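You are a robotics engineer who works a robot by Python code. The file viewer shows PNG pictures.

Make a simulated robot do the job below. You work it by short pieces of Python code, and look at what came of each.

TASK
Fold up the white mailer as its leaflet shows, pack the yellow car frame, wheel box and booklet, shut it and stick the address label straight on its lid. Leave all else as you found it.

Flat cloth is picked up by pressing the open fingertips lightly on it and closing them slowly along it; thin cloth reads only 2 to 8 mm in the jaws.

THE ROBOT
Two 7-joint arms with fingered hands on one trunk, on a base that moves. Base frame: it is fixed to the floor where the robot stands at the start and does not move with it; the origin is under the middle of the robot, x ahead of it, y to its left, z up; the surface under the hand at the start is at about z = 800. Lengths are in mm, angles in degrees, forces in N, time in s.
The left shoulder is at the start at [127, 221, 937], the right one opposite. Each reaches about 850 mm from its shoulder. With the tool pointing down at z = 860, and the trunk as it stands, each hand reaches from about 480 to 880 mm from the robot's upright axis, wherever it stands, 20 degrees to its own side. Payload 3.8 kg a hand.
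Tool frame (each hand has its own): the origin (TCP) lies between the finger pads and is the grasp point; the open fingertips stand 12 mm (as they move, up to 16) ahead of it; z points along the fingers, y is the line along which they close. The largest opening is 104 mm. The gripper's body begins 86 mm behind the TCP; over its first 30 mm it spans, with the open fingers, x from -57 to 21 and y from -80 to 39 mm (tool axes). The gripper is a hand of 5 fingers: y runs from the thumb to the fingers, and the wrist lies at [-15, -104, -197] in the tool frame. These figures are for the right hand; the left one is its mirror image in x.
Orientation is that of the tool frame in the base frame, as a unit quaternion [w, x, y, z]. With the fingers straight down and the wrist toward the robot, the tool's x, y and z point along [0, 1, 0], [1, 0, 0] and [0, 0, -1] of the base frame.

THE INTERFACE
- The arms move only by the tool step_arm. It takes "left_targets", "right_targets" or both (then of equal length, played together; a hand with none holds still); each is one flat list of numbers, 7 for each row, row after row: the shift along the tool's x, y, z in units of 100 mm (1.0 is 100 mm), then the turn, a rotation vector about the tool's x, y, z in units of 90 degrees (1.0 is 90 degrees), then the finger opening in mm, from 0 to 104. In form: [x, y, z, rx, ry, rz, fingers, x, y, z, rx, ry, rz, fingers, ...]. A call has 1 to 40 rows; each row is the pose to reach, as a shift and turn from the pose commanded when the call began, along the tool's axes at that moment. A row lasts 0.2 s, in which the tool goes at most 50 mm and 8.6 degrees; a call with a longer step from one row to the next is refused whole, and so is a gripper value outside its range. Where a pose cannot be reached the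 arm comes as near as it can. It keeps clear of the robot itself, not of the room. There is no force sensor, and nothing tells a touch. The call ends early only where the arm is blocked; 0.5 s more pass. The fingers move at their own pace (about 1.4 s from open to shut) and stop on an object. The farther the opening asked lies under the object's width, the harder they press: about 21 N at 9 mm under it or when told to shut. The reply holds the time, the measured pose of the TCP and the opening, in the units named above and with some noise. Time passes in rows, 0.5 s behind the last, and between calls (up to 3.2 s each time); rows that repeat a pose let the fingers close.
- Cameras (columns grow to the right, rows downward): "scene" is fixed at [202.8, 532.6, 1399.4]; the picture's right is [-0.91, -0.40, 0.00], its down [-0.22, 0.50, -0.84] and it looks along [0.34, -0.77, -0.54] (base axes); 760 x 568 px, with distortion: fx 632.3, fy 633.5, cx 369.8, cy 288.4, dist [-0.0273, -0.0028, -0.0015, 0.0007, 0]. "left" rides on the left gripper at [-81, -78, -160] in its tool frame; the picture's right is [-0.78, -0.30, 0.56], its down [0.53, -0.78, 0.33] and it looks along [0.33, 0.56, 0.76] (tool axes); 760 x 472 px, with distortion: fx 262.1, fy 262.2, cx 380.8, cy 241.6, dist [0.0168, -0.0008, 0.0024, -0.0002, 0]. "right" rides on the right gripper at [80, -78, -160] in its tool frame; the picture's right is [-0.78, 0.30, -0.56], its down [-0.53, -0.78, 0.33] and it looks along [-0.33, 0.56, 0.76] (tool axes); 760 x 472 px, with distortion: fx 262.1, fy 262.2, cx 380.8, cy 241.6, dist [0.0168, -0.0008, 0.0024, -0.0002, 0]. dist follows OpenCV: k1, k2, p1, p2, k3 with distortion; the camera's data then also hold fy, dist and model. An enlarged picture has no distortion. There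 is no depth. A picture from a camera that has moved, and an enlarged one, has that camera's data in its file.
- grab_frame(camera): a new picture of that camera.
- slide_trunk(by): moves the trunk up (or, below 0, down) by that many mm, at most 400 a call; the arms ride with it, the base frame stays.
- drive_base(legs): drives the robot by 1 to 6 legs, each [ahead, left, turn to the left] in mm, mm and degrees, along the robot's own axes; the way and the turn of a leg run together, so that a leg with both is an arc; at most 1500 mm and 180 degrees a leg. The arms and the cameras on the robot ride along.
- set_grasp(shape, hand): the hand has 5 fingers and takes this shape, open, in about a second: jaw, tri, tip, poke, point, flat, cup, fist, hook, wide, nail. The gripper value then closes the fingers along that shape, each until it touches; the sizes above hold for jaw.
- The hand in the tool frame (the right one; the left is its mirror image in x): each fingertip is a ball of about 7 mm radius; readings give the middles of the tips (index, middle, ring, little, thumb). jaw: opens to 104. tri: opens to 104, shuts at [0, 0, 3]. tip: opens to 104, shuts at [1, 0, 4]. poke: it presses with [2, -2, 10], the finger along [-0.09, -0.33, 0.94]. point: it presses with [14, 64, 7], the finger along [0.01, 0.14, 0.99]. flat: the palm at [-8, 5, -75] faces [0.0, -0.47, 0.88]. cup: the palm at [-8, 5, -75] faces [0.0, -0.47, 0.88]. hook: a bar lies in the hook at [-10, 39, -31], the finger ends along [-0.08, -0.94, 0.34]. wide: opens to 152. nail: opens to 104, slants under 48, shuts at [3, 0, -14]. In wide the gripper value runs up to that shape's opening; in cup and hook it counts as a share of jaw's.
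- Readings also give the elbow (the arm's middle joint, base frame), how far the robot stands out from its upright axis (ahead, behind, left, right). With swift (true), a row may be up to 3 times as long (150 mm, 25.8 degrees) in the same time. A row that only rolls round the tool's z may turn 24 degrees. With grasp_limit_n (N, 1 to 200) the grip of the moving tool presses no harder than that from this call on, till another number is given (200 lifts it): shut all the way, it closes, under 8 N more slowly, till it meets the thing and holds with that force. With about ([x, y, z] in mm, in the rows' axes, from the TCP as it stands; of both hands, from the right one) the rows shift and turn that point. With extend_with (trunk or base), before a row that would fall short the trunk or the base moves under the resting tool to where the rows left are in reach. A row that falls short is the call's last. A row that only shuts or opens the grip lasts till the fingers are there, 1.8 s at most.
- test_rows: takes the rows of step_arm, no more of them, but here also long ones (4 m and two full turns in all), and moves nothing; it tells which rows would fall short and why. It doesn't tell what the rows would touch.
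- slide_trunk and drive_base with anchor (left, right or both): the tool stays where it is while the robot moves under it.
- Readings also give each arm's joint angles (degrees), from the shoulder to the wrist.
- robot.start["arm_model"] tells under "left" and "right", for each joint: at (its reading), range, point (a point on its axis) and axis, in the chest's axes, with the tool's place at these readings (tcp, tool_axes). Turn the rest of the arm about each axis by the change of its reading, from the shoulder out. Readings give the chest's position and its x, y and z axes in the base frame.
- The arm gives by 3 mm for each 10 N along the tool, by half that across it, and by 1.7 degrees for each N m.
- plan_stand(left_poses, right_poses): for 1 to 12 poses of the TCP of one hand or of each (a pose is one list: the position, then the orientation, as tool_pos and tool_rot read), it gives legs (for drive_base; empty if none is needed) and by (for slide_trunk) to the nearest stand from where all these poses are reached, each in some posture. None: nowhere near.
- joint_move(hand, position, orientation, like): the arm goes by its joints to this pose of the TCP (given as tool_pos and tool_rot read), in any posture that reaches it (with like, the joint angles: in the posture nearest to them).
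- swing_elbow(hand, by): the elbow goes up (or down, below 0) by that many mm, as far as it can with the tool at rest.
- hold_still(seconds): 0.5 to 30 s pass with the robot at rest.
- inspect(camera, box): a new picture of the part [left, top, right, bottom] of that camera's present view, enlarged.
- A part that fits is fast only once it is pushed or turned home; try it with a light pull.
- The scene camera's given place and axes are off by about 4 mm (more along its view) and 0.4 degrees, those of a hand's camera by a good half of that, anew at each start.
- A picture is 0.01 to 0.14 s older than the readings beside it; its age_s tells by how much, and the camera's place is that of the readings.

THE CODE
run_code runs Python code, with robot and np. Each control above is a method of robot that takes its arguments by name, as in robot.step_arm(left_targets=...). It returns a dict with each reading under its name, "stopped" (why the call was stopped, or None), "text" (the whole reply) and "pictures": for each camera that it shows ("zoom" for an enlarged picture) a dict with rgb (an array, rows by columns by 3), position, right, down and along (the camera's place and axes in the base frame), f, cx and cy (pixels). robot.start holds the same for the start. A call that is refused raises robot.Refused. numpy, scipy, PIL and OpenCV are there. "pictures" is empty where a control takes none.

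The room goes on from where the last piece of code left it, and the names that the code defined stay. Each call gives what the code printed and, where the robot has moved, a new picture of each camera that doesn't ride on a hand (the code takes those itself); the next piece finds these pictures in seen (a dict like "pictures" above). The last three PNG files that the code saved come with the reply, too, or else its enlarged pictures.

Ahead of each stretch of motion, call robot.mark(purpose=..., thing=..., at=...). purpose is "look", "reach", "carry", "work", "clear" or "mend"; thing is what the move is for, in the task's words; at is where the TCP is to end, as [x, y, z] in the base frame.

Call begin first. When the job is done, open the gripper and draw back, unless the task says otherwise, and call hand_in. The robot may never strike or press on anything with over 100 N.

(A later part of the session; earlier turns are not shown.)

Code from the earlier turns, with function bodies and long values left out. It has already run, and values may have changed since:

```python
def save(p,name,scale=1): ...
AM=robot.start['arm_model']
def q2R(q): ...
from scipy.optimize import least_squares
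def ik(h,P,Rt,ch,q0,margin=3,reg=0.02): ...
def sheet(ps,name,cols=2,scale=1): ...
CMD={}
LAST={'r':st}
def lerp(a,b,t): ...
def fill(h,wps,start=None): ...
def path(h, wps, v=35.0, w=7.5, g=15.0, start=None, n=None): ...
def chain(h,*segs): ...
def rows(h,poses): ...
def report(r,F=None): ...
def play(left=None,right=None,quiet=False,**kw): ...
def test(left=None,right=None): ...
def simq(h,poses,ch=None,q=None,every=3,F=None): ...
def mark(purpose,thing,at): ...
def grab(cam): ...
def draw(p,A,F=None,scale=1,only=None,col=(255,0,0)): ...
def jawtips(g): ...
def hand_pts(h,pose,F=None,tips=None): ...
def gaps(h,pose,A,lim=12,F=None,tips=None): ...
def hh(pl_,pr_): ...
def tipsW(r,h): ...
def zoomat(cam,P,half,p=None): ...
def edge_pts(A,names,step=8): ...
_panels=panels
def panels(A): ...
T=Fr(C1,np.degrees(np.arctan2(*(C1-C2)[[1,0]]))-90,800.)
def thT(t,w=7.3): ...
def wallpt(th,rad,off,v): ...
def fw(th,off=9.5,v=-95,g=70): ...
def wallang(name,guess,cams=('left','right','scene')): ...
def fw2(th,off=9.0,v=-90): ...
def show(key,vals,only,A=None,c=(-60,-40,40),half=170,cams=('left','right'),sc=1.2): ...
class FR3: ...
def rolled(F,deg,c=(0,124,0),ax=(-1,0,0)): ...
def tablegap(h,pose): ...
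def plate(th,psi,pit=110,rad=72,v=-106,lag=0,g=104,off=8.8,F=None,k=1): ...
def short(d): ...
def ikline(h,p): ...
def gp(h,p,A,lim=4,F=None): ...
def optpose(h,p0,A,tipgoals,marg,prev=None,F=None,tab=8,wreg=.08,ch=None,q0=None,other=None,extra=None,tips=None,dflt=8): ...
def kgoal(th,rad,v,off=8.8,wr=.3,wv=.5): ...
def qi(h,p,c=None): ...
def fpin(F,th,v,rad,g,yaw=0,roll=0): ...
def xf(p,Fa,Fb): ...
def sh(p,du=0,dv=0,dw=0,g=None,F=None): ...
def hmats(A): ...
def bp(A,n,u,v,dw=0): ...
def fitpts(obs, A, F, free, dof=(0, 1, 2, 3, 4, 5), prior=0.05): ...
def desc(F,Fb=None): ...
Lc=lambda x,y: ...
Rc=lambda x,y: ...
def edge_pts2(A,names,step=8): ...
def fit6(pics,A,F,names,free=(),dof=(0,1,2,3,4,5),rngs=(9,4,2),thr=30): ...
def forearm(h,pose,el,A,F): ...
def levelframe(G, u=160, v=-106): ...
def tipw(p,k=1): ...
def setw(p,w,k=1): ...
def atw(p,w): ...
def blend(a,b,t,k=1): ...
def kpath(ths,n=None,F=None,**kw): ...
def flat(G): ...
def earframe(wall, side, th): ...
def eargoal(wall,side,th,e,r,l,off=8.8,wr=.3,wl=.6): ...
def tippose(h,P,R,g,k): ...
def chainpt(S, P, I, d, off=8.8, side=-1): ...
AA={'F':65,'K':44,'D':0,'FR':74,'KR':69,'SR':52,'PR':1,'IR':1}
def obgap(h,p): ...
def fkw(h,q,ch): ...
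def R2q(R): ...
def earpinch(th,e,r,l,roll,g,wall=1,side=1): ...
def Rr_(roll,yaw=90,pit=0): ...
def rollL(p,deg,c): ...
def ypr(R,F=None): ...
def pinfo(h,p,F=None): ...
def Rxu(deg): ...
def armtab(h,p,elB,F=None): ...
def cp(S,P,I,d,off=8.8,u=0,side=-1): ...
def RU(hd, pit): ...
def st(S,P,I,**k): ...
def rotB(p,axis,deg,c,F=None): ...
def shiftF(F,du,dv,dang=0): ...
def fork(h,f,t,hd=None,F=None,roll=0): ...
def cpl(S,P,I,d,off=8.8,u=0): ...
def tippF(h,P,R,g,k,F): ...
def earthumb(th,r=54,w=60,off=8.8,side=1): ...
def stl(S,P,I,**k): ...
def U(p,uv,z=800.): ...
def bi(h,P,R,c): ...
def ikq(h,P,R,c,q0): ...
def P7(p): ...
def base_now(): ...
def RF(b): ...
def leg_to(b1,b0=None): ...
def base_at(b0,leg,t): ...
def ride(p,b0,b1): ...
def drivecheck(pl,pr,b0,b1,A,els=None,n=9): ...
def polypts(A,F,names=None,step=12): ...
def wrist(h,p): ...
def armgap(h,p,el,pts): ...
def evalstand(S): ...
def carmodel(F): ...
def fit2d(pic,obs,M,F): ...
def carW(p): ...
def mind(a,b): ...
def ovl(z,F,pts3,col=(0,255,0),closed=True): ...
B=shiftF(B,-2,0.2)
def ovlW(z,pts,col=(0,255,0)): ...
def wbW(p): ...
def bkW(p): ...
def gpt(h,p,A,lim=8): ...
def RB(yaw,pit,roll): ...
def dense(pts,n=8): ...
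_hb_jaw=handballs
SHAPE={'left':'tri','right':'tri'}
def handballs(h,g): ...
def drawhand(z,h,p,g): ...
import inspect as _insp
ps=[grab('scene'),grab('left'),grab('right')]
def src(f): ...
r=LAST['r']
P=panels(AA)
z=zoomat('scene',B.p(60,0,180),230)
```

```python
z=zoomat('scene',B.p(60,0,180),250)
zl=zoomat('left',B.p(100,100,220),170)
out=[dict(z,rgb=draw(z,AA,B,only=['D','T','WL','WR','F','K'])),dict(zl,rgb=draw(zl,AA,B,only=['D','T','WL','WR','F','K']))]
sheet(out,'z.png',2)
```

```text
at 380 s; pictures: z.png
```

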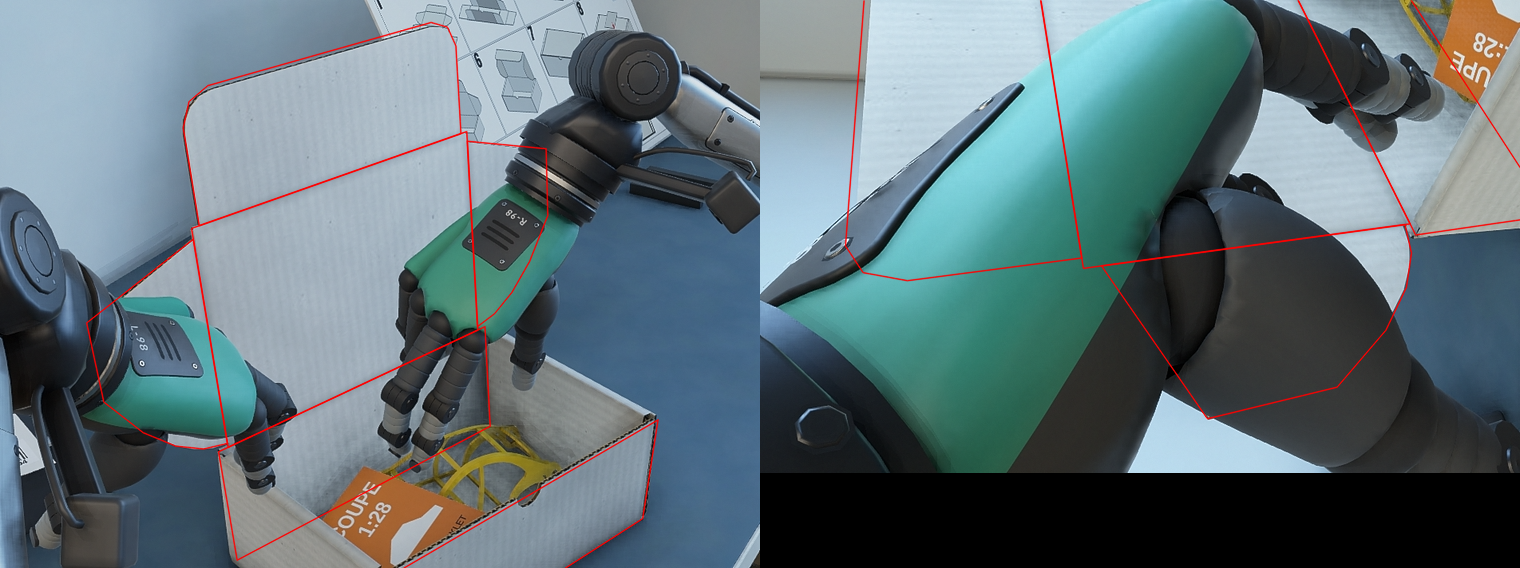

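```python
def lidfr(A):
    K=np.radians(A['K']); b=np.radians(180-A['K']-A.get('D',0))
    H=np.array([79.3+88.35*np.cos(K),0,1.5+88.35*np.sin(K)])
    return H,np.array([-np.cos(b),0,np.sin(b)]),np.array([-np.sin(b),0,-np.cos(b)])
EV=np.array([0,1.,0])
def wingP(A,s,x,off=0):
    H,d,n=lidfr(A);W=np.radians(A.get('WL',0))
    return H+s*d+(113.45+x*np.cos(W)+off*np.sin(W))*EV+(x*np.sin(W)-off*np.cos(W))*n
def wingN(A): return wingP(A,0,0,1)-wingP(A,0,0,0)
def tuckP(A,r_,v,off=0):
    H,d,n=lidfr(A);t=np.radians(A.get('T',0))
    return H+(155.6+r_*np.cos(t)+off*np.sin(t))*d+v*EV+(r_*np.sin(t)-off*np.cos(t))*n
def tritips(g):  # left hand
    return np.array([[-8.8,7+g/2,4.2],[9,7+g/2,4.4],[0,-8-g/2,3.]])
def RL(a,rho,psi):
    a,rho,psi=np.radians([a,rho,psi])
    p=np.array([np.cos(rho),0,-np.sin(rho)]);e=np.array([-np.sin(rho),0,-np.cos(rho)])
    y=p*np.cos(a)+EV*np.sin(a);z0=p*np.sin(a)-EV*np.cos(a);z=z0*np.cos(psi)+e*np.sin(psi)
    return np.c_[np.cross(y,z),y,z]
MV=np.diag([1,-1,1.]);MX=np.diag([-1,1,1.])
def toW(h,pb,F=None):
    F=F or B;P,R,g=pb
    if h=='right': P,R=MV@P,MV@R@MX
    return (F.p(P),F.R@R,g)
def byidx(P,R,g): return (P-R@tritips(g)[0],R,g)
def by2(Pi,Pt,psi):
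    # index at Pi, thumb at Pt
    def f(x):
        R=RL(x[0],x[1],psi);t=tritips(x[2]);return R@(t[2]-t[0])-(Pt-Pi)
    d=Pi-Pt;x=least_squares(f,[15,np.degrees(np.arctan2(-d[2],d[0])),np.linalg.norm(d)-15]).x
    return byidx(Pi,RL(x[0],x[1],psi),x[2]),x
def Aw(W,D=0,Tt=0,K=85): return {**AA,'WL':W,'WR':W,'D':D,'T':Tt,'K':K}
S0,X0=119,40
for psi in (30,40,50):
  print('psi',psi)
  for W,a in((0,42),(20,46),(40,50),(60,54),(78,60)):
    A=Aw(W);R=RL(a,0,psi);N=wingN(A)
    # opening at touch
    t=tritips(0)@R.T@N; k=t[:2].argmin(); cy=R[:,1]@N
    g=max(0,(17.2-(t[k]-t[2]))/cy); tt=tritips(g)@R.T; P=wingP(A,S0,X0)-(tt[k]+tt[2])/2
    p=toW('left',(P,R,g)); print(W,a,k,round(g,1),np.round(P),gp('left',p,A,6))
```

```text
psi 30
Traceback (most recent call last):
  File "code239", line 41, in <module>
    p=toW('left',(P,R,g)); print(W,a,k,round(g,1),np.round(P),gp('left',p,A,6))
                                                              ~~^^^^^^^^^^^^^^
  File "code84", line 1, in gp
    def gp(h,p,A,lim=4,F=None): return {k:v for k,v in gaps(h,p,A,lim,F=F).items() if not k.endswith('table')}
                                                       ~~~~^^^^^^^^^^^^^^^
  File "code23", line 57, in gaps
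    X,Rr,N=hand_pts(h,pose,F,tips);o={}
           ~~~~~~~~^^^^^^^^^^^^^^^
  File "code23", line 55, in hand_pts
    P,Rr,N=handballs(h,pose[2],tips);return (F or B).inv(pose[0]+P@pose[1].T),Rr,N
           ~~~~~~~~~^^^^^^^^^^^^^^^^
TypeError: handballs() takes 2 positional arguments but 3 were given
at 380 s; pictures: none, as the robot has not moved
```

```python
def handballs(h,g,tips=None):
    if SHAPE[h]=='jaw': return _hb_jaw(h,g,tips)
    t=tritips(g)*[-1,1,1]
    if tips is not None: tt=np.array(tips,float)*([-1,1,1] if h=='left' else 1); t=tt[[0,1,4]]
    P,r,n=_hb_jaw(h,g,np.array([t[0],t[1],[-25,-5,-55],[-36,-8,-62],t[2]])*([-1,1,1] if h=='left' else 1))
    P=np.array(P).copy(); sx=-1 if h=='left' else 1
    for k,ch in (('f2',[(-27,30,-43),(-26,3,-40),(-25,-6,-55)]),('f3',[(-43,24,-52),(-40,2,-50),(-36,-8,-62)])):
        i=np.where(n==k)[0]; C=np.array([P[i[0]]]+[np.array(c,float)*[sx,1,1] for c in ch])
        s=np.r_[0,np.cumsum(np.linalg.norm(np.diff(C,axis=0),axis=1))]; u=np.linspace(0,s[-1],len(i))
        P[i]=np.stack([np.interp(u,s,C[:,j]) for j in range(3)],1)
    return P,r,n
def pinchW(W,a,psi,s=None,x=None):
    A=Aw(W);R=RL(a,0,psi);N=wingN(A)
    t=tritips(0)@R.T@N; k=t[:2].argmin(); cy=R[:,1]@N
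    g=max(0,(17.2-(t[k]-t[2]))/cy); tt=tritips(g)@R.T; P=wingP(A,s or S0,x or X0)-(tt[k]+tt[2])/2
    return (P,R,g),k
for psi in (30,40,50):
  print('psi',psi)
  for W,a in((0,42),(20,46),(40,50),(60,54),(78,60)):
    pb,k=pinchW(W,a,psi);print(W,a,k,round(pb[2],1),np.round(pb[0]),gp('left',toW('left',pb),Aw(W),6))
r=LAST['r']
z=zoomat('scene',np.array(r['right_tool_pos'])+[0,0,60],130)
save(drawhand(z,'right',(np.array(r['right_tool_pos']),q2R(r['right_tool_rot']),92),92),'z.png')
```

```text
psi 30
0 42 1 10.2 [ 97. 154. 214.] {'f1-WL': 0, 'f0-WL': 3, 'th-WL': -1}
20 46 1 5.0 [ 83. 152. 215.] {'f1-WL': 0, 'f0-WL': 2, 'th-WL': -1}
40 50 1 2.5 [ 71. 145. 216.] {'f2-WL': 3, 'f1-WL': 0, 'f0-WL': 0, 'th-WL': -1}
60 54 0 3.2 [ 59. 137. 209.] {'f1-WL': 1, 'f0-WL': 0, 'th-WL': -1}
78 60 0 5.0 [ 54. 125. 209.] {'f1-WL': 3, 'f0-WL': 0, 'th-WL': -1}
psi 40
0 42 1 11.6 [ 98. 154. 214.] {'f1-WL': 0, 'f0-WL': 5, 'th-WL': -1}
20 46 1 5.8 [ 84. 151. 215.] {'f1-WL': 0, 'f0-WL': 3, 'th-WL': -1}
40 50 1 2.8 [ 72. 144. 216.] {'f2-WL': 4, 'f1-WL': 0, 'f0-WL': 1, 'th-WL': -1}
60 54 0 3.3 [ 59. 137. 210.] {'f1-WL': 1, 'f0-WL': 0, 'th-WL': -1}
78 60 0 5.3 [ 54. 125. 210.] {'f1-WL': 3, 'f0-WL': 0, 'th-WL': -1}
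psi 50
0 42 1 12.8 [ 98. 153. 214.] {'f1-WL': 0, 'th-WL': -1}
20 46 1 6.5 [ 85. 151. 215.] {'f1-WL': 0, 'f0-WL': 5, 'th-WL': -1}
40 50 1 3.1 [ 73. 144. 216.] {'f1-WL': 0, 'f0-WL': 1, 'th-WL': -1}
60 54 0 3.3 [ 59. 137. 211.] {'f1-WL': 2, 'f0-WL': 0, 'th-WL': -1}
78 60 0 5.6 [ 54. 125. 211.] {'f1-WL': 4, 'f0-WL': 0, 'th-WL': -1}
at 380 s; pictures: z.png
```

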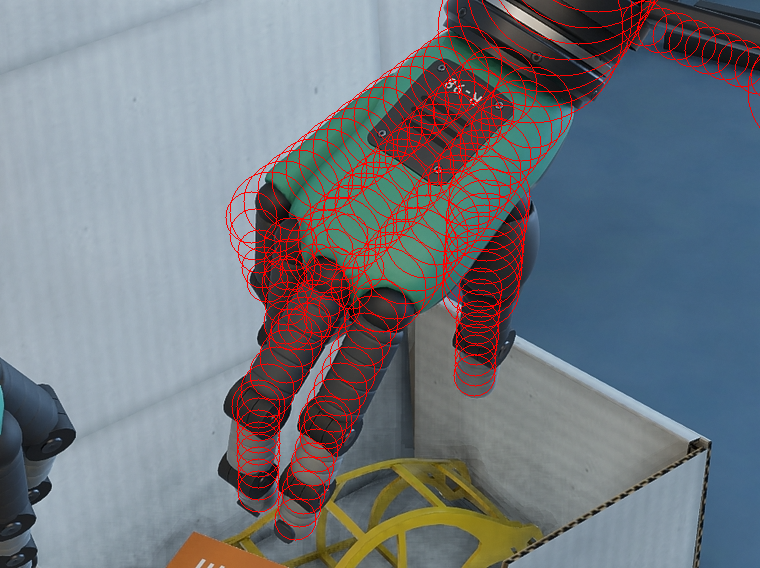

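```python
S0,X0=119,41
keysA=[(0,42),(20,45),(40,49),(60,54),(78,60)]
PA=[(pinchW(W,a,50)[0],Aw(W)) for W,a in keysA]
pb,A=PA[-1]; Pi=pb[0]+pb[1]@tritips(pb[2])[0]
f=least_squares(lambda x:wingP(A,x[0],x[1],x[2])-Pi,[120,40,8]).x; print('index on wing',f.round(1))
SI,XI=123,36
def pushW(A,a,rho,psi,g): return byidx(wingP(A,SI,XI,8.6),RL(a,rho,psi),g)
PB=[(pushW(Aw(W),a,0,psi,g),Aw(W)) for W,a,psi,g in[(80,58,50,20),(84,50,50,42),(88,36,48,58),(93,20,45,68),(98,4,42,76)]]
PC=[]
for D,K,rho,a,psi in[(5,86,10,-2,38),(12,87,22,-4,34),(20,88,34,-4,30),(30,89,46,-4,25),(40,90,58,-4,20),(48,90,68,-3,16)]:
    A=Aw(98,D,0,K);PC.append((pushW(A,a,rho,psi,84),A))
PD=[]
for D,Tt,off,v,psi in[(49,0,13,97,16),(50,15,8.6,97,18),(52,35,8.6,97,22),(54,55,8.6,97,26),(55,75,8.6,97,30),(56,92,8.6,97,33),(57,108,8.6,97,35),(62,108,8.6,97,35),(66,108,8.6,97,35)]:
    A=Aw(98,D,Tt,90);pb,x=by2(wingP(A,SI,XI,8.6),tuckP(A,46,v,off),psi);PD.append((pb,A));print(D,Tt,x.round(),'tip',tuckP(A,81,0).round())
ALL=PA+PB+PC+PD
for pb,A in ALL: print(A['WL'],A['D'],A['T'],np.round(pb[0]),round(pb[2]),gp('left',toW('left',pb),A,6))
for h in('left','right'):
    st=toW(h,ALL[0][0])
    pre=path(h,[sh(CMD[h],0,0,60),st]); q=simq(h,pre,every=6)
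    print('--');simq(h,[toW(h,pb) for pb,A in ALL],q=q,every=2)
```

```text
index on wing [122.1  34.5   8.6]
49 0 [14. 78. 80.] tip [-99.   0. 245.]
50 15 [16. 68. 73.] tip [-113.    0.  224.]
52 35 [18. 57. 64.] tip [-124.    0.  190.]
54 55 [21. 46. 54.] tip [-123.    0.  155.]
55 75 [26. 37. 41.] tip [-110.    0.  127.]
56 92 [34. 30. 29.] tip [-93.   0. 108.]
57 108 [46. 27. 18.] tip [-72.   0.  96.]
62 108 [46. 22. 18.] tip [-72.   0.  83.]
66 108 [46. 18. 18.] tip [-71.   0.  73.]
0 0 0 [ 98. 154. 214.] 13 {'f1-WL': 0, 'th-WL': -1}
20 0 0 [ 85. 152. 215.] 6 {'f1-WL': 0, 'f0-WL': 4, 'th-WL': -1}
40 0 0 [ 72. 145. 216.] 3 {'f1-WL': 0, 'f0-WL': 1, 'th-WL': -1}
60 0 0 [ 58. 138. 211.] 3 {'f1-WL': 2, 'f0-WL': 0, 'th-WL': -1}
78 0 0 [ 53. 125. 211.] 6 {'f1-WL': 4, 'f0-WL': 0, 'th-WL': -1}
80 0 0 [ 47. 119. 213.] 20 {'f1-WL': 5, 'f0-WL': 0}
84 0 0 [ 38. 110. 213.] 42 {'f0-WL': 0}
88 0 0 [ 28. 110. 212.] 58 {'f0-WL': 0}
93 0 0 [ 20. 115. 212.] 68 {'f0-WL': 0}
98 0 0 [ 15. 123. 212.] 76 {'f0-WL': 0}
98 5 0 [ -2. 127. 216.] 84 {'f0-WL': 0}
98 12 0 [-18. 129. 219.] 84 {'f0-WL': 0}
98 20 0 [-34. 128. 218.] 84 {'f0-WL': 0}
98 30 0 [-49. 128. 210.] 84 {'f0-WL': 0}
98 40 0 [-59. 127. 198.] 84 {'f0-WL': 0}
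98 48 0 [-62. 126. 187.] 84 {'f0-WL': 0}
98 49 0 [-54. 112. 187.] 80 {'th-T': 3, 'f0-WL': 0}
98 50 15 [-61. 112. 178.] 73 {'th-T': -1, 'f0-WL': 0}
98 52 35 [-67. 112. 166.] 64 {'th-T': -1, 'f0-WL': 0}
98 54 55 [-70. 112. 153.] 54 {'th-T': -1, 'f0-WL': 0}
98 55 75 [-68. 112. 143.] 41 {'th-T': -1, 'f0-WL': 0}
98 56 92 [-65. 112. 135.] 29 {'th-T': -1, 'f0-WL': 0}
98 57 108 [-62. 111. 129.] 18 {'th-T': -1, 'f0-WL': 0}
98 62 108 [-64. 111. 117.] 18 {'th-T': -1, 'f0-WL': 0, 'f1-SL': 5, 'f1-PL': 5}
98 66 108 [-66. 111. 107.] 18 {'th-T': -1, 'f1-FL': -2, 'f0-WL': 0, 'f1-SL': -4, 'f1-PL': -4, 'f1-IL': 0}
0 [84, 51, -31, 92, 97, -95, -70] 0.0 0.0 [-347.  428.  201.]
6 [83, 50, -30, 92, 90, -80, -35] 0.0 0.0 [-345.  424.  193.]
12 [78, 48, -32, 97, 68, -68, 15] 0.0 0.0 [-343.  417.  175.]
18 [79, 37, -35, 96, 41, -77, 66] 0.0 0.0 [-312.  376.  162.]
21 [81, 30, -36, 90, 31, -85, 87] 0.0 0.0 [-290.  341.  163.]
--
0 [81, 30, -36, 90, 31, -85, 87] 0.0 0.0 [-290.  341.  163.]
2 [81, 29, -38, 97, 26, -94, 96] 0.0 0.0 [-290.  338.  159.]
4 [82, 25, -43, 100, 17, -105, 107] 0.0 0.0 [-280.  316.  158.]
6 [79, 27, -40, 104, 23, -100, 101] 0.0 0.0 [-288.  329.  151.]
8 [69, 36, -26, 106, 49, -80, 74] 0.0 0.0 [-326.  372.  125.]
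10 [70, 34, -18, 91, 76, -85, 52] 0.0 0.0 [-321.  367.  128.]
12 [72, 33, -17, 85, 86, -97, 68] 0.0 0.0 [-314.  362.  134.]
14 [66, 33, -15, 86, 94, -102, 90] 0.0 0.0 [-328.  366.  114.]
16 [77, 31, -25, 82, 89, -112, 114] 0.0 0.0 [-301.  352.  150.]
18 [69, 38, -24, 99, 81, -102, 104] 0.0 0.0 [-332.  380.  126.]
20 [64, 43, -27, 114, 66, -94, 102] 0.0 0.0 [-355.  400.  119.]
22 [69, 40, -38, 121, 44, -103, 116] 0.0 0.0 [-337.  386.  126.]
24 [61, 46, -40, 129, 34, -94, 120] 0.0 0.0 [-368.  407.  111.]
0 [91, 16, -47, 78, 83, -89, -45] 0.0 0.0 [-255. -291.  195.]
6 [85, 25, -40, 86, 76, -78, -13] 0.0 0.0 [-273. -336.  176.]
12 [78, 31, -35, 95, 55, -72, 31] 0.0 0.0 [-295. -365.  151.]
18 [78, 27, -33, 94, 32, -83, 73] 0.0 0.0 [-289. -351.  146.]
20 [79, 25, -33, 90, 26, -88, 85] 0.0 0.0 [-282. -338.  151.]
--
0 [79, 25, -33, 90, 26, -88, 85] 0.0 0.0 [-282. -338.  151.]
2 [79, 24, -35, 97, 20, -96, 94] 0.0 0.0 [-281. -333.  146.]
4 [80, 19, -40, 99, 12, -107, 105] 0.0 0.0 [-273. -309.  146.]
6 [77, 22, -37, 104, 17, -103, 99] 0.0 0.0 [-280. -321.  138.]
8 [67, 29, -23, 107, 43, -84, 73] 0.0 0.0 [-315. -364.  109.]
10 [69, 28, -14, 93, 69, -88, 53] 0.0 0.0 [-310. -361.  115.]
12 [70, 27, -12, 87, 79, -100, 69] 0.0 0.0 [-304. -356.  121.]
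14 [65, 26, -9, 88, 86, -106, 92] 0.0 0.0 [-318. -355.   97.]
16 [76, 29, -25, 83, 87, -112, 116] 0.0 0.0 [-295. -360.  144.]
18 [68, 35, -24, 100, 78, -103, 107] 0.0 0.0 [-323. -388.  121.]
20 [64, 40, -28, 114, 64, -96, 104] 0.0 0.0 [-344. -407.  115.]
22 [70, 37, -40, 121, 42, -105, 118] 0.0 0.0 [-325. -392.  123.]
24 [62, 42, -42, 128, 32, -96, 121] 0.0 0.0 [-354. -412.  107.]
at 380 s; pictures: none, as the robot has not moved
```

```python
print(AM['left']['range'],AM['right']['range'],LAST['r']['trunk travel left (down, up)'])
S0,X0=121,40
pb0=pinchW(0,42,50)[0]
def offb(pb,du=0,dv=0,dw=0,g=None): return (pb[0]+np.array([du,dv,dw],float),pb[1],pb[2] if g is None else g)
strad=offb(pb0,g=40); pre=offb(pb0,-2,50,30,g=58)
Lp=path('left',[(B.p(20,265,235),lerp(CMD['left'],toW('left',pre),0.6)[1],76),toW('left',pre),toW('left',strad)],v=30,w=8,g=12)
midR=lerp(CMD['right'],toW('right',pre),0.2)[1]; midR2=lerp(CMD['right'],toW('right',pre),0.7)[1]
Rp=path('right',[(B.p(-35,-60,195),midR,86),(B.p(25,-225,240),midR2,70),toW('right',pre),toW('right',strad)],v=30,w=8,g=12)
n=max(len(Lp),len(Rp));print(len(Lp),len(Rp))
def ease(h,wps,tail,n):
    a=path(h,wps,v=30,w=8,g=12,n=n); return a+path(h,tail,v=16,w=8,g=12,start=a[-1])
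Lp=ease('left',[(B.p(20,265,235),lerp(CMD['left'],toW('left',pre),0.6)[1],76),toW('left',pre)],[toW('left',strad)],20)
Rp=ease('right',[(B.p(-35,-60,195),midR,86),(B.p(25,-225,240),midR2,70),toW('right',pre)],[toW('right',strad)],20)
def qg(ps,g0):
    out=[];cur=g0
    for i,p in enumerate(ps):
        gl=ps[-1][2]
        if abs(p[2]-cur)>=3.2 and (abs(p[2]-gl)>=3.2 or abs(p[2]-gl)<1e-6): cur=p[2]
        out.append((p[0],p[1],cur))
    return out
Lp=qg(Lp,CMD['left'][2]);Rp=qg(Rp,CMD['right'][2])
for i,(a,b) in enumerate(zip(Lp,Rp)): print(i,B.inv(a[0]).round(),round(a[2]),gp('left',a,AA,14),B.inv(b[0]).round(),round(b[2]),gp('right',b,AA,14),hh(a,b)[0])
test(Lp,Rp)
```

```text
[[-66.0, 170.0], [-23.0, 147.0], [-147.0, 147.0], [2.0, 144.0], [-164.0, 164.0], [-115.0, 115.0], [-172.0, 172.0]] [[-66.0, 170.0], [-23.0, 147.0], [-147.0, 147.0], [2.0, 144.0], [-164.0, 164.0], [-115.0, 115.0], [-172.0, 172.0]] [-138.0, 319.0]
21 20
0 [-40. 238. 194.] 96 {} [-35.  -8. 150.] 92 {} 115
1 [-34. 240. 198.] 93 {} [-35. -25. 165.] 92 {} 139
2 [-29. 243. 201.] 93 {} [-35. -43. 180.] 88 {} 165
3 [-23. 245. 205.] 89 {} [-35. -60. 195.] 88 {} 188
4 [-18. 248. 209.] 89 {} [-29. -77. 200.] 88 {} 210
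5 [-12. 250. 212.] 86 {} [-23. -93. 204.] 83 {} 237
6 [ -7. 253. 216.] 86 {} [ -17. -110.  208.] 83 {} 262
7 [ -2. 255. 220.] 83 {} [ -11. -126.  213.] 80 {} 290
8 [  4. 258. 224.] 83 {} [  -5. -143.  218.] 80 {} 317
9 [  9. 260. 228.] 79 {} [   1. -159.  222.] 80 {} 346
10 [ 15. 263. 231.] 79 {} [   7. -176.  226.] 75 {} 375
11 [ 20. 265. 235.] 76 {} [  13. -192.  231.] 75 {} 405
12 [ 30. 257. 236.] 76 {} [  19. -208.  236.] 72 {} 415
13 [ 39. 249. 238.] 72 {} [  25. -225.  240.] 72 {} 413
14 [ 49. 242. 239.] 72 {} [  37. -221.  241.] 68 {} 392
15 [ 58. 234. 240.] 67 {} [  49. -218.  242.] 68 {} 373
16 [ 68. 226. 242.] 67 {} [  61. -214.  243.] 64 {} 356
17 [ 77. 218. 243.] 62 {} [  73. -210.  244.] 64 {} 342
18 [ 87. 211. 244.] 62 {} [  85. -207.  245.] 60 {} 329
19 [ 97. 203. 246.] 58 {} [  97. -203.  246.] 60 {} 318
20 [ 97. 190. 238.] 54 {} [  97. -190.  238.] 54 {} 293
21 [ 98. 178. 231.] 49 {} [  98. -178.  231.] 49 {} 268
22 [ 98. 165. 223.] 44 {'f1-WL': 11, 'th-WL': 12} [  98. -165.  223.] 44 {'f1-WR': 11, 'th-WR': 12} 243
23 [ 99. 153. 216.] 40 {'f1-WL': 9, 'th-WL': 9} [  99. -153.  216.] 40 {'f1-WR': 9, 'th-WR': 9} 218
every row is in reach
left fingertips at the last pose, as now bent (base frame): [[709.0, -26.0, 1019.0], [705.0, -13.0, 1007.0], [630.0, 16.0, 1042.0], [625.0, 28.0, 1040.0], [601.0, -53.0, 1014.0]]
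right fingertips at the last pose, as now bent (base frame): [[559.0, -358.0, 1018.0], [547.0, -364.0, 1007.0], [477.0, -330.0, 1042.0], [464.0, -334.0, 1040.0], [509.0, -264.0, 1013.0]]
at 380 s; pictures: scene
```

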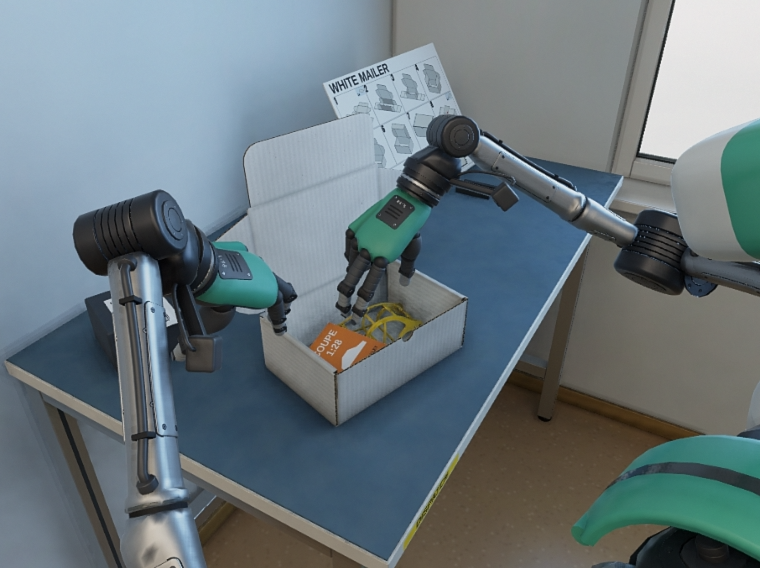

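```python
mark('reach','white mailer: lid wings',toW('right',strad)[0])
r=play(Lp,Rp,grasp_limit_n=200)
z=zoomat('scene',B.p(80,0,200),260)
zl=zoomat('left',B.p(90,130,200),120);zr=zoomat('right',B.p(90,-130,200),120)
sheet([dict(p,rgb=draw(p,AA,B,only=['D','T','WL','WR','F','K'])) for p in(z,zl,zr)],'z.png',2)
for h in('left','right'): print(h,B.inv(tipsW(r,h))[[0,1,4]].round(1).tolist(),r[h+'_fingertips'])
```

```text
left uvw [ 97.3 154.7 216.4] err [-1.3  1.7  0.6] ang 0.3 open 41.3 q [84, 33, -41, 90, 35, -84, 90] elb [-292.  353.  178.]
right uvw [  96.7 -153.4  215.2] err [-1.9 -0.4 -0.6] ang 0.3 open 40.5 q [83, 28, -39, 91, 30, -87, 89] elb [-284. -357.  168.]
left [[123.6, 166.1, 219.2], [115.2, 177.0, 207.2], [77.7, 134.4, 213.6]] [[-8.9, 27.1, 3.7], [9.3, 28.2, 4.0], [25.2, -7.1, -55.2], [35.3, -8.3, -62.5], [0.4, -28.2, 3.4]]
right [[123.3, -163.7, 218.0], [114.0, -174.3, 206.3], [77.5, -133.4, 213.0]] [[9.5, 26.7, 4.3], [-8.8, 26.8, 4.2], [-24.9, -6.5, -55.3], [-36.1, -7.9, -62.1], [0.2, -27.6, 3.1]]
at 386 s; pictures: scene, z.png
```

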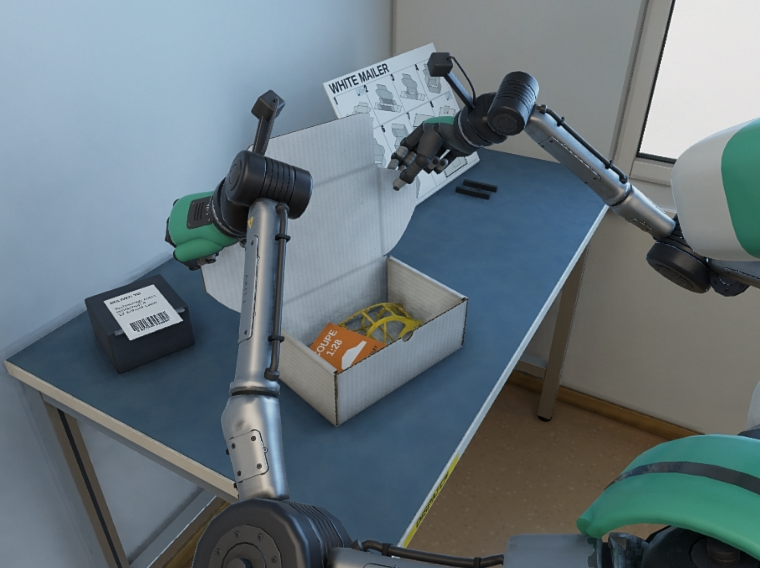

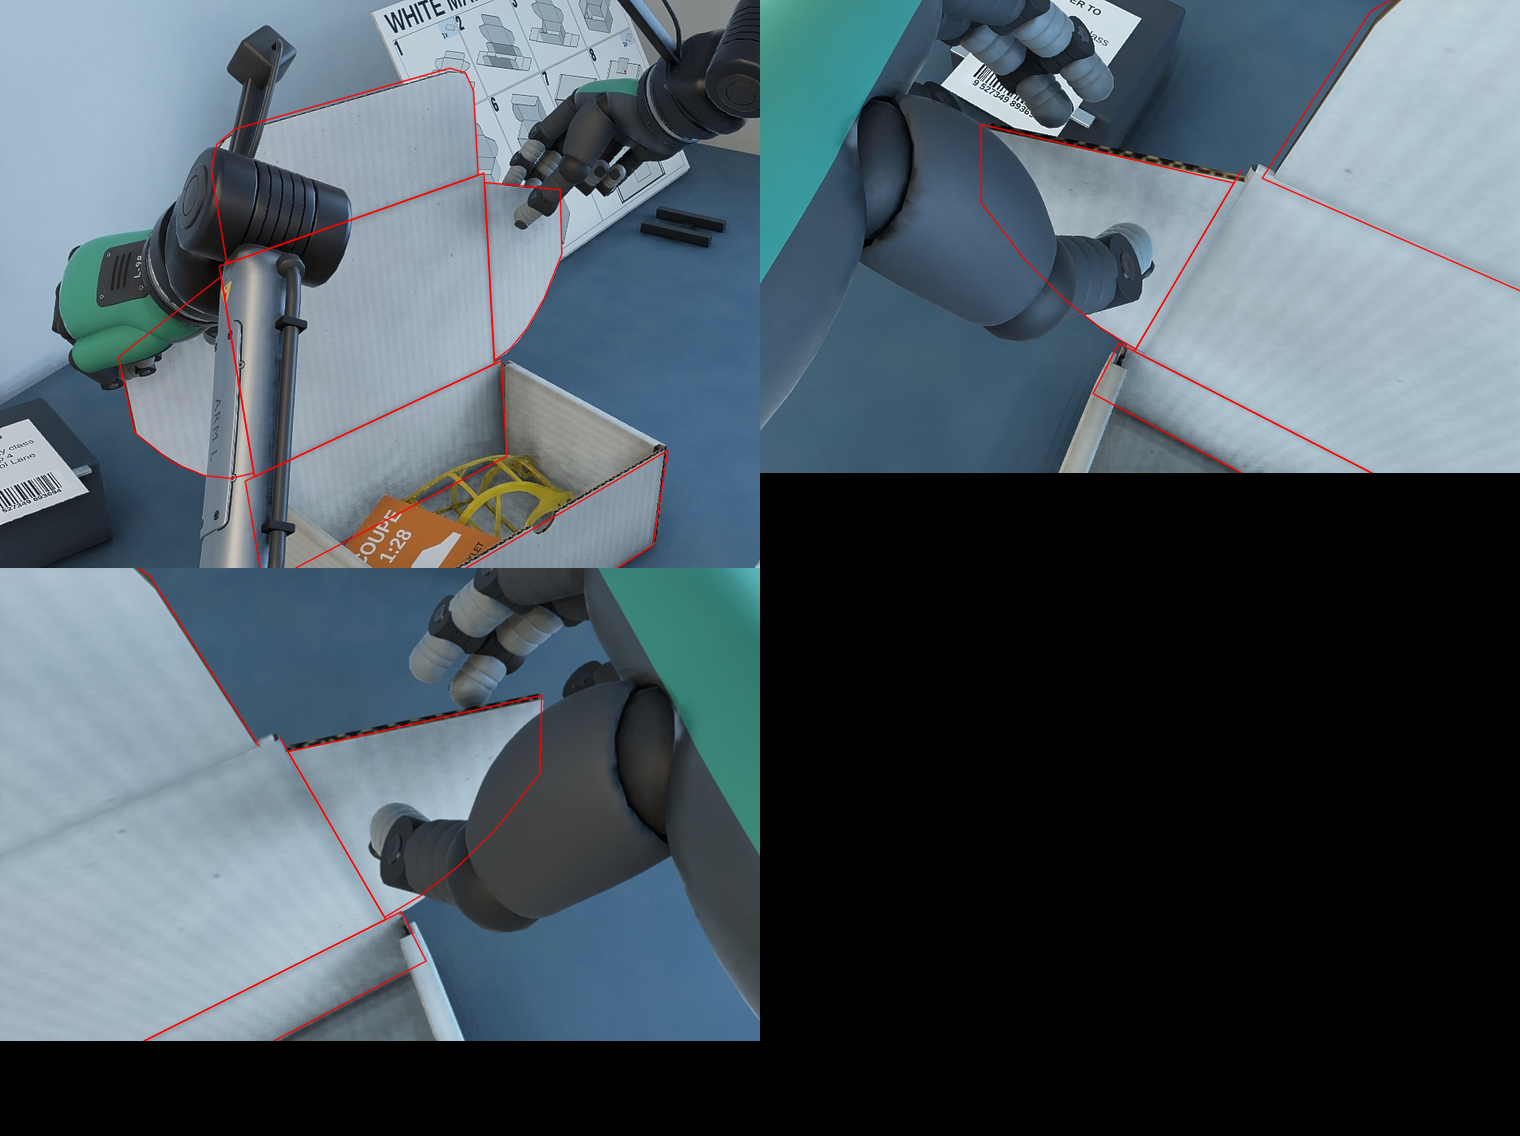

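```python
LABPICS=[zoomat('scene',T.p(505,-145,85),110),zoomat('left',T.p(505,-145,85),110)]
Ws=[0,2,7,13,20,28,37,47,58,68,78]
gs=[22,10,0,0,0,0,0,0,0,0,0]
bias=[0,0,-.3,-.8,-1.2,-1.5,-1.5,-1.5,-1.5,-1.5,-1.5]
seqA=[]
for W,g,bz in zip(Ws,gs,bias):
    a=np.interp(W,*zip(*keysA)); pb=pinchW(W,a,50)[0]; seqA.append([pb[0]+[0,0,bz],pb[1],g,W])
# smooth out the changeover from the middle finger to the index as the touching tip
Pz=np.array([s[0]-wingP(Aw(s[3]),S0,X0) for s in seqA]); 
from scipy.ndimage import gaussian_filter1d
Pz=gaussian_filter1d(Pz,1.5,axis=0,mode='nearest'); Pz[:,2]=np.array(bias)-2.7
seqA=[(wingP(Aw(s[3]),S0,X0)+d,s[1],s[2]) for s,d in zip(seqA,Pz)]
for pb in seqA: print(pb[0].round(1),pb[2])
print(strad[0].round(1))
```

```text
[ 98.6 153.  207.4] 22
[ 97.2 153.  207.5] 10
[ 93.8 152.7 207.5] 0
[ 89.7 152.  207.3] 0
[ 85.  150.7 207.3] 0
[ 79.7 148.6 207.5] 0
[ 73.8 145.7 208. ] 0
[ 67.5 141.9 208.4] 0
[ 61.4 136.8 208.8] 0
[ 57.  131.3 209.1] 0
[ 54.2 125.  209.3] 0
[ 98.6 153.  215.8]
at 386 s; pictures: 1263_zoom.png, 1265_zoom.png
```

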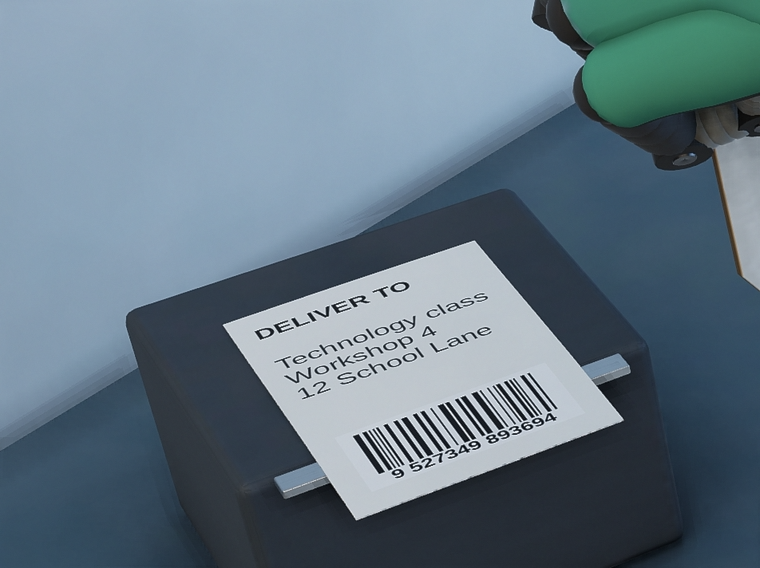

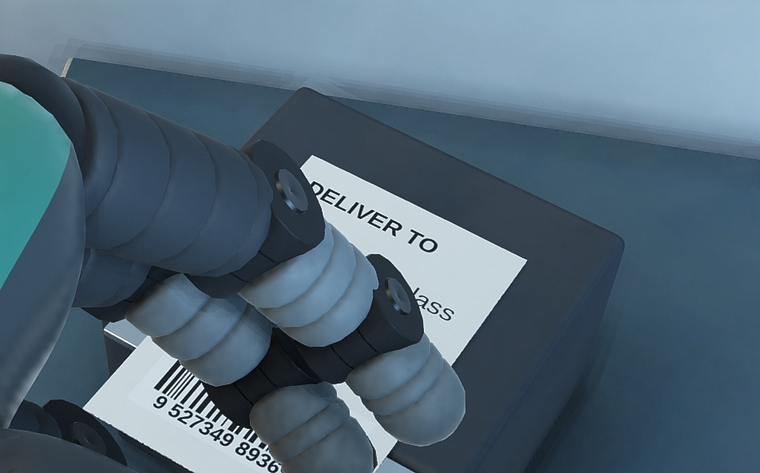

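```python
seqA=[(p[0]+[0,0,3.7+e],p[1],p[2]) for p,e in zip(seqA,[1.5]+[0]*10)]
La=[toW('left',p) for p in seqA];Ra=[toW('right',p) for p in seqA]
t=test(La,Ra)
if t.startswith('every'):
    mark('work','white mailer: fold the lid wings in',Ra[-1][0])
    r=play(La,Ra)
    def look(A,F=None,half=120,c=(50,110,190)):
        F=F or B
        z=zoomat('scene',F.p(30,0,170),240)
        zl=zoomat('left',F.p(*c),half);zr=zoomat('right',F.p(c[0],-c[1],c[2]),half)
        ps=(z,zl,zr)
        sheet([dict(p,rgb=draw(p,A,F,only=['D','T','WL','WR','F','K'])) for p in ps],'z.png',2)
        r=LAST['r']
        for h in('left','right'): print(h,F.inv(tipsW(r,h))[[0,1,4]].round(1).tolist(),r[h+'_opening'])
        return ps
    ps=look(Aw(78))
```

```text
every row is in reach
left fingertips at the last pose, as now bent (base frame): [[629.0, -33.0, 1016.0], [622.0, -21.0, 1004.0], [564.0, -1.0, 1039.0], [556.0, 8.0, 1037.0], [581.0, -59.0, 1011.0]]
right fingertips at the last pose, as now bent (base frame): [[512.0, -296.0, 1015.0], [498.0, -297.0, 1004.0], [445.0, -269.0, 1039.0], [432.0, -269.0, 1037.0], [499.0, -243.0, 1010.0]]
left uvw [ 54.2 131.4 213.5] err [-0.   6.4  0.5] ang 0.9 open 4.5 q [85, 28, -47, 100, 22, -104, 111] elb [-284.  332.  176.]
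right uvw [  55.9 -131.7  212.2] err [ 1.7 -6.8 -0.8] ang 0.8 open 5.8 q [84, 24, -45, 99, 18, -106, 110] elb [-272. -331.  166.]
left [[66.0, 131.5, 216.7], [55.8, 143.0, 206.1], [50.8, 130.1, 211.4]] 4.5
right [[68.4, -131.6, 216.4], [56.0, -145.3, 202.5], [52.1, -131.6, 211.3]] 5.8
at 389 s; pictures: scene, z.png
```

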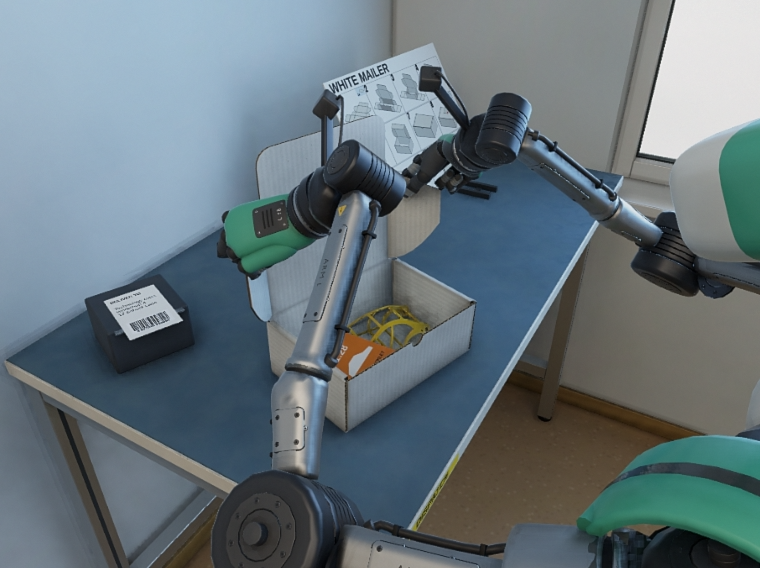

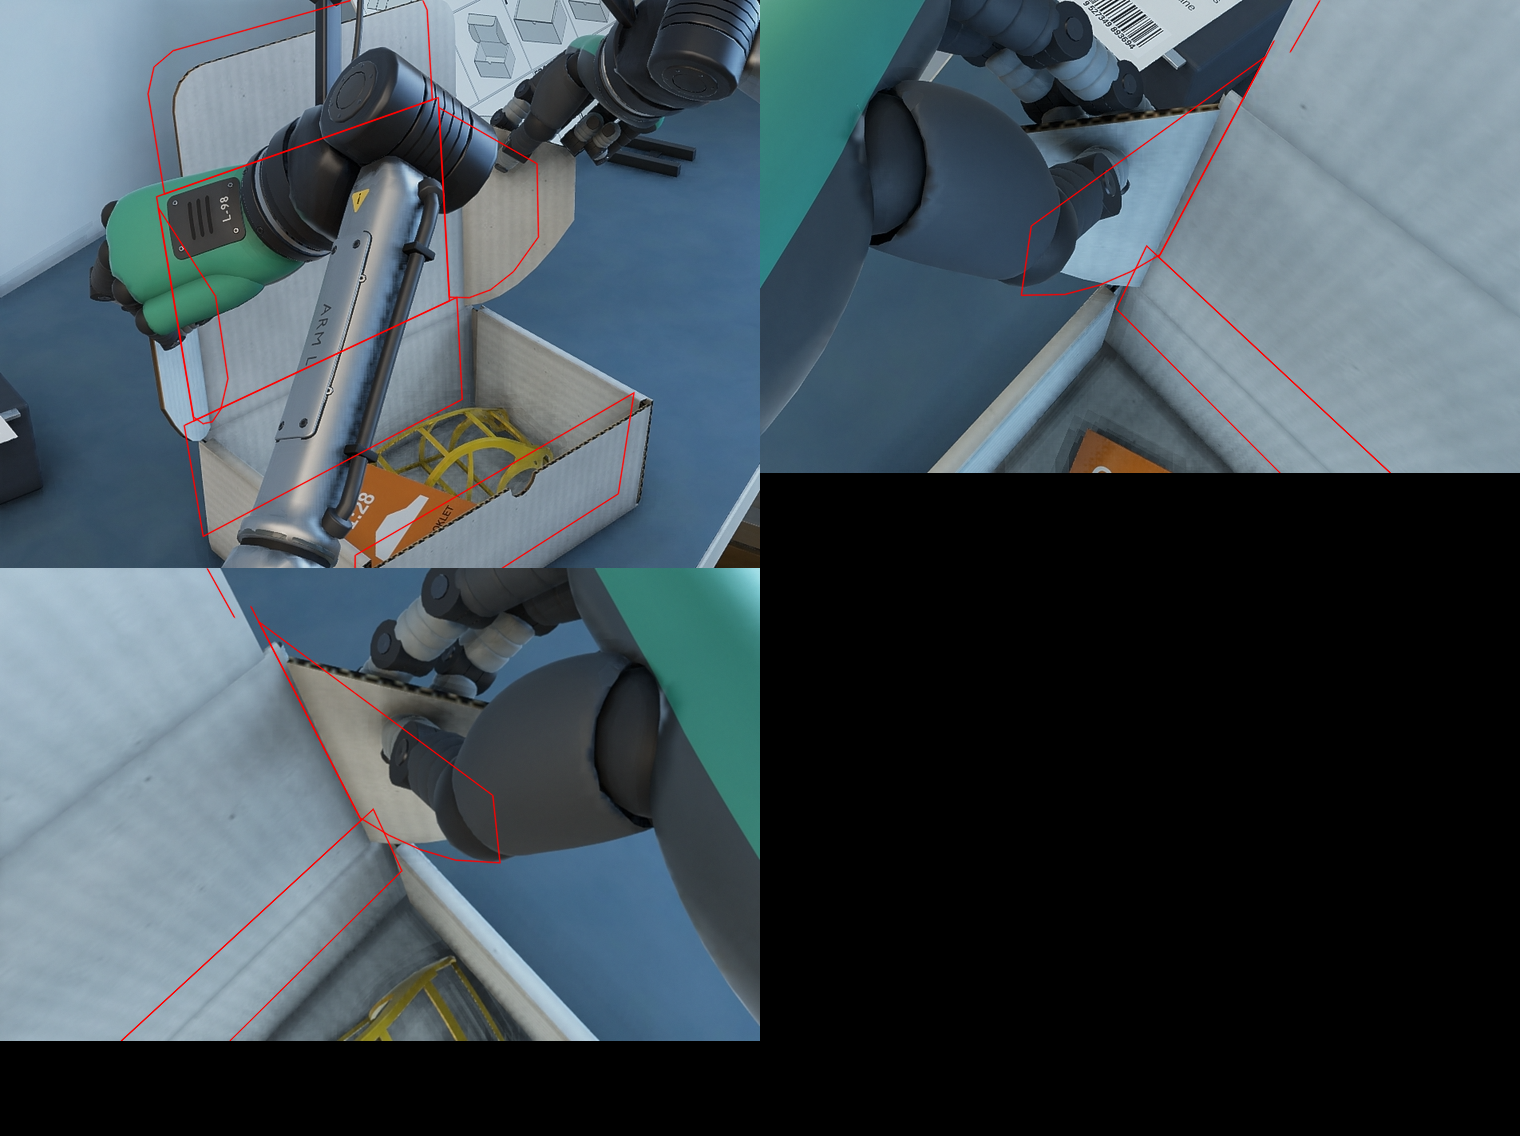

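```python
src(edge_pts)
B1=shiftF(B,-15,0,0)
A1=Aw(50,2,0,85)
F2,A2=fit6(ps,A1,B1,['F','WL','WR','T'],free=('WL','WR','D','K'),dof=(0,1,5),rngs=(12,6,3,2))
sheet([dict(p,rgb=draw(p,A2,F2,only=['D','T','WL','WR','F','K'])) for p in ps],'z.png',2)
print(B.inv(F2.O))
```

```text
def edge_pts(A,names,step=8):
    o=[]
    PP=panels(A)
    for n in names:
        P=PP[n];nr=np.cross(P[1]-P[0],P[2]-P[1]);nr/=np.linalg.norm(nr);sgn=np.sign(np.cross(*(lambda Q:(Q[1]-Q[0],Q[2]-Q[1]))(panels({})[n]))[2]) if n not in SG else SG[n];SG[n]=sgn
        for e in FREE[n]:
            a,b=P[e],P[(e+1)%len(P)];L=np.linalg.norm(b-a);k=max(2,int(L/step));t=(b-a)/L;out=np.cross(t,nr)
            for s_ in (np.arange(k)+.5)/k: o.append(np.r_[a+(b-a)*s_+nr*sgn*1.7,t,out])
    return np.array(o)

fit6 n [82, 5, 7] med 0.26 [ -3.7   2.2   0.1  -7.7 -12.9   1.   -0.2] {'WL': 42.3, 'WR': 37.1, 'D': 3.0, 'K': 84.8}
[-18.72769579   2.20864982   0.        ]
at 389 s; pictures: z.png
```

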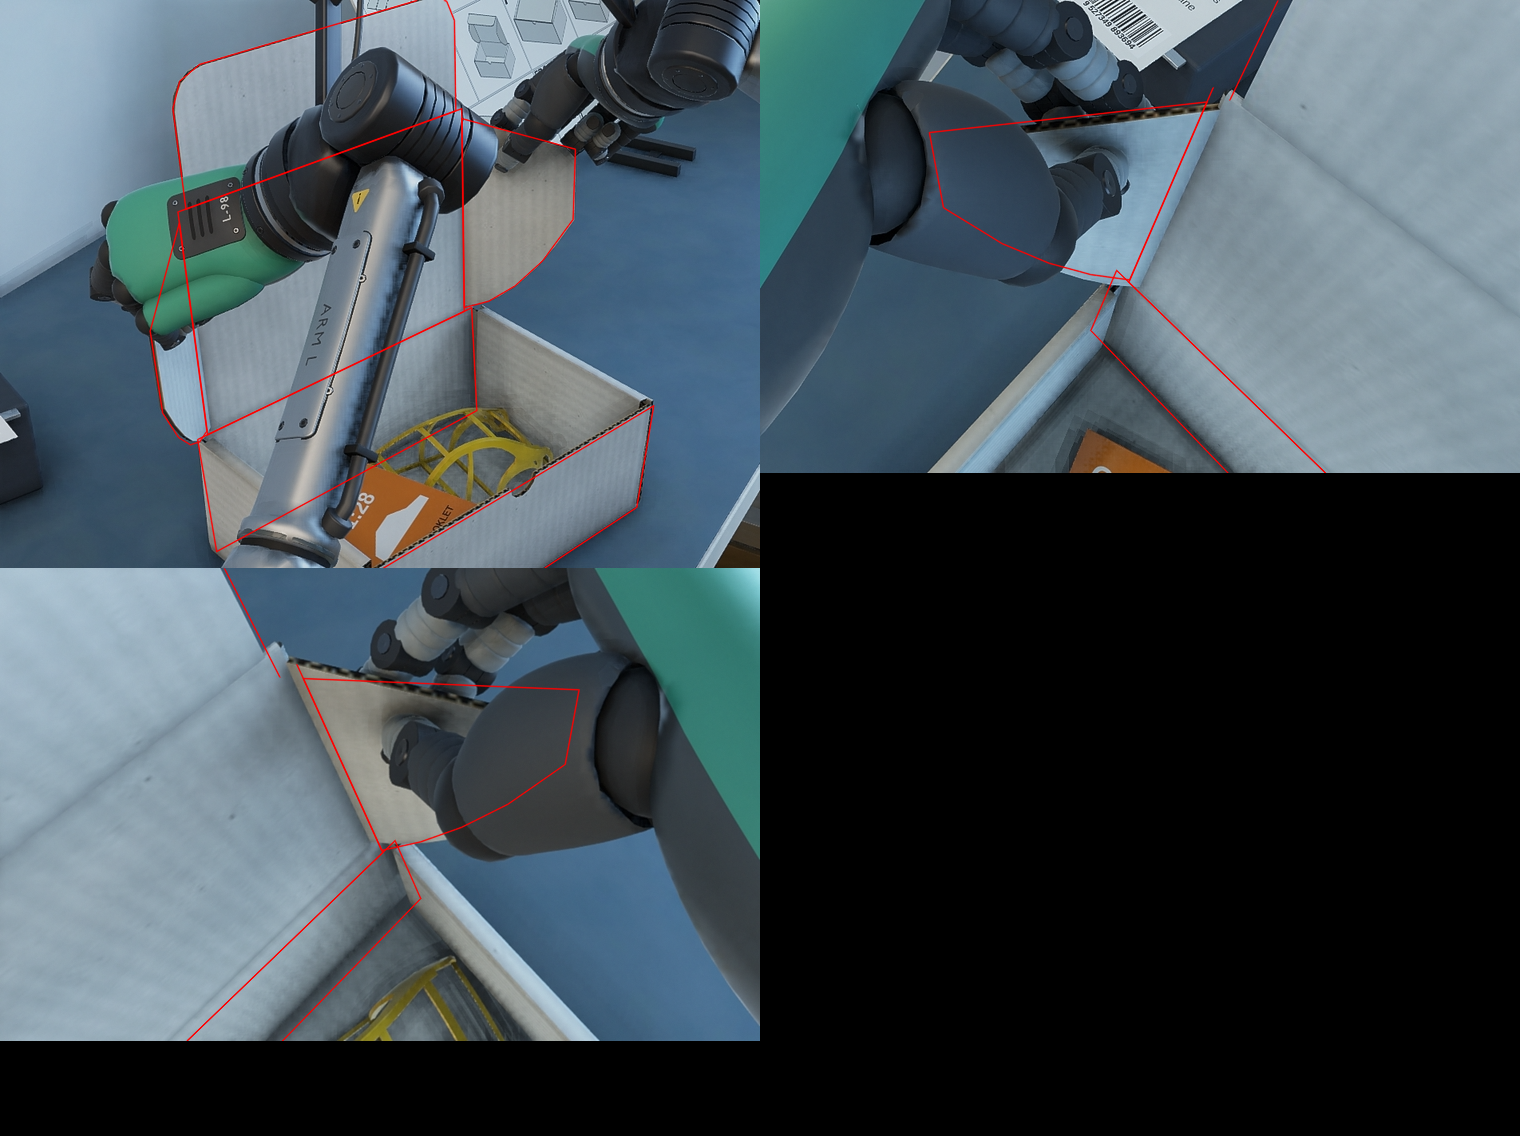

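```python
r=LAST['r']
for h in('left','right'):
    print(h,r[h+'_fingertips']); R=B.R.T@q2R(r[h+'_tool_rot']); print(' v in tool',(R.T@np.array([0,1 if h=='left' else -1,0])).round(2))
zs=[zoomat('left',B.p(60,130,215),50),zoomat('right',B.p(60,-130,215),50)]
sheet(zs,'z.png',2)
```

```text
left [[-9.9, 5.9, 4.1], [8.0, 11.0, 2.9], [24.6, -7.0, -64.2], [36.4, -6.8, -69.4], [3.2, -2.8, 0.1]]
 v in tool [ 0.37  0.87 -0.31]
right [[11.0, 6.0, 3.8], [-11.3, 11.8, 3.3], [-25.0, -5.3, -65.5], [-37.5, -6.1, -69.8], [-3.1, -2.0, -1.4]]
 v in tool [-0.38  0.87 -0.31]
at 389 s; pictures: z.png
```

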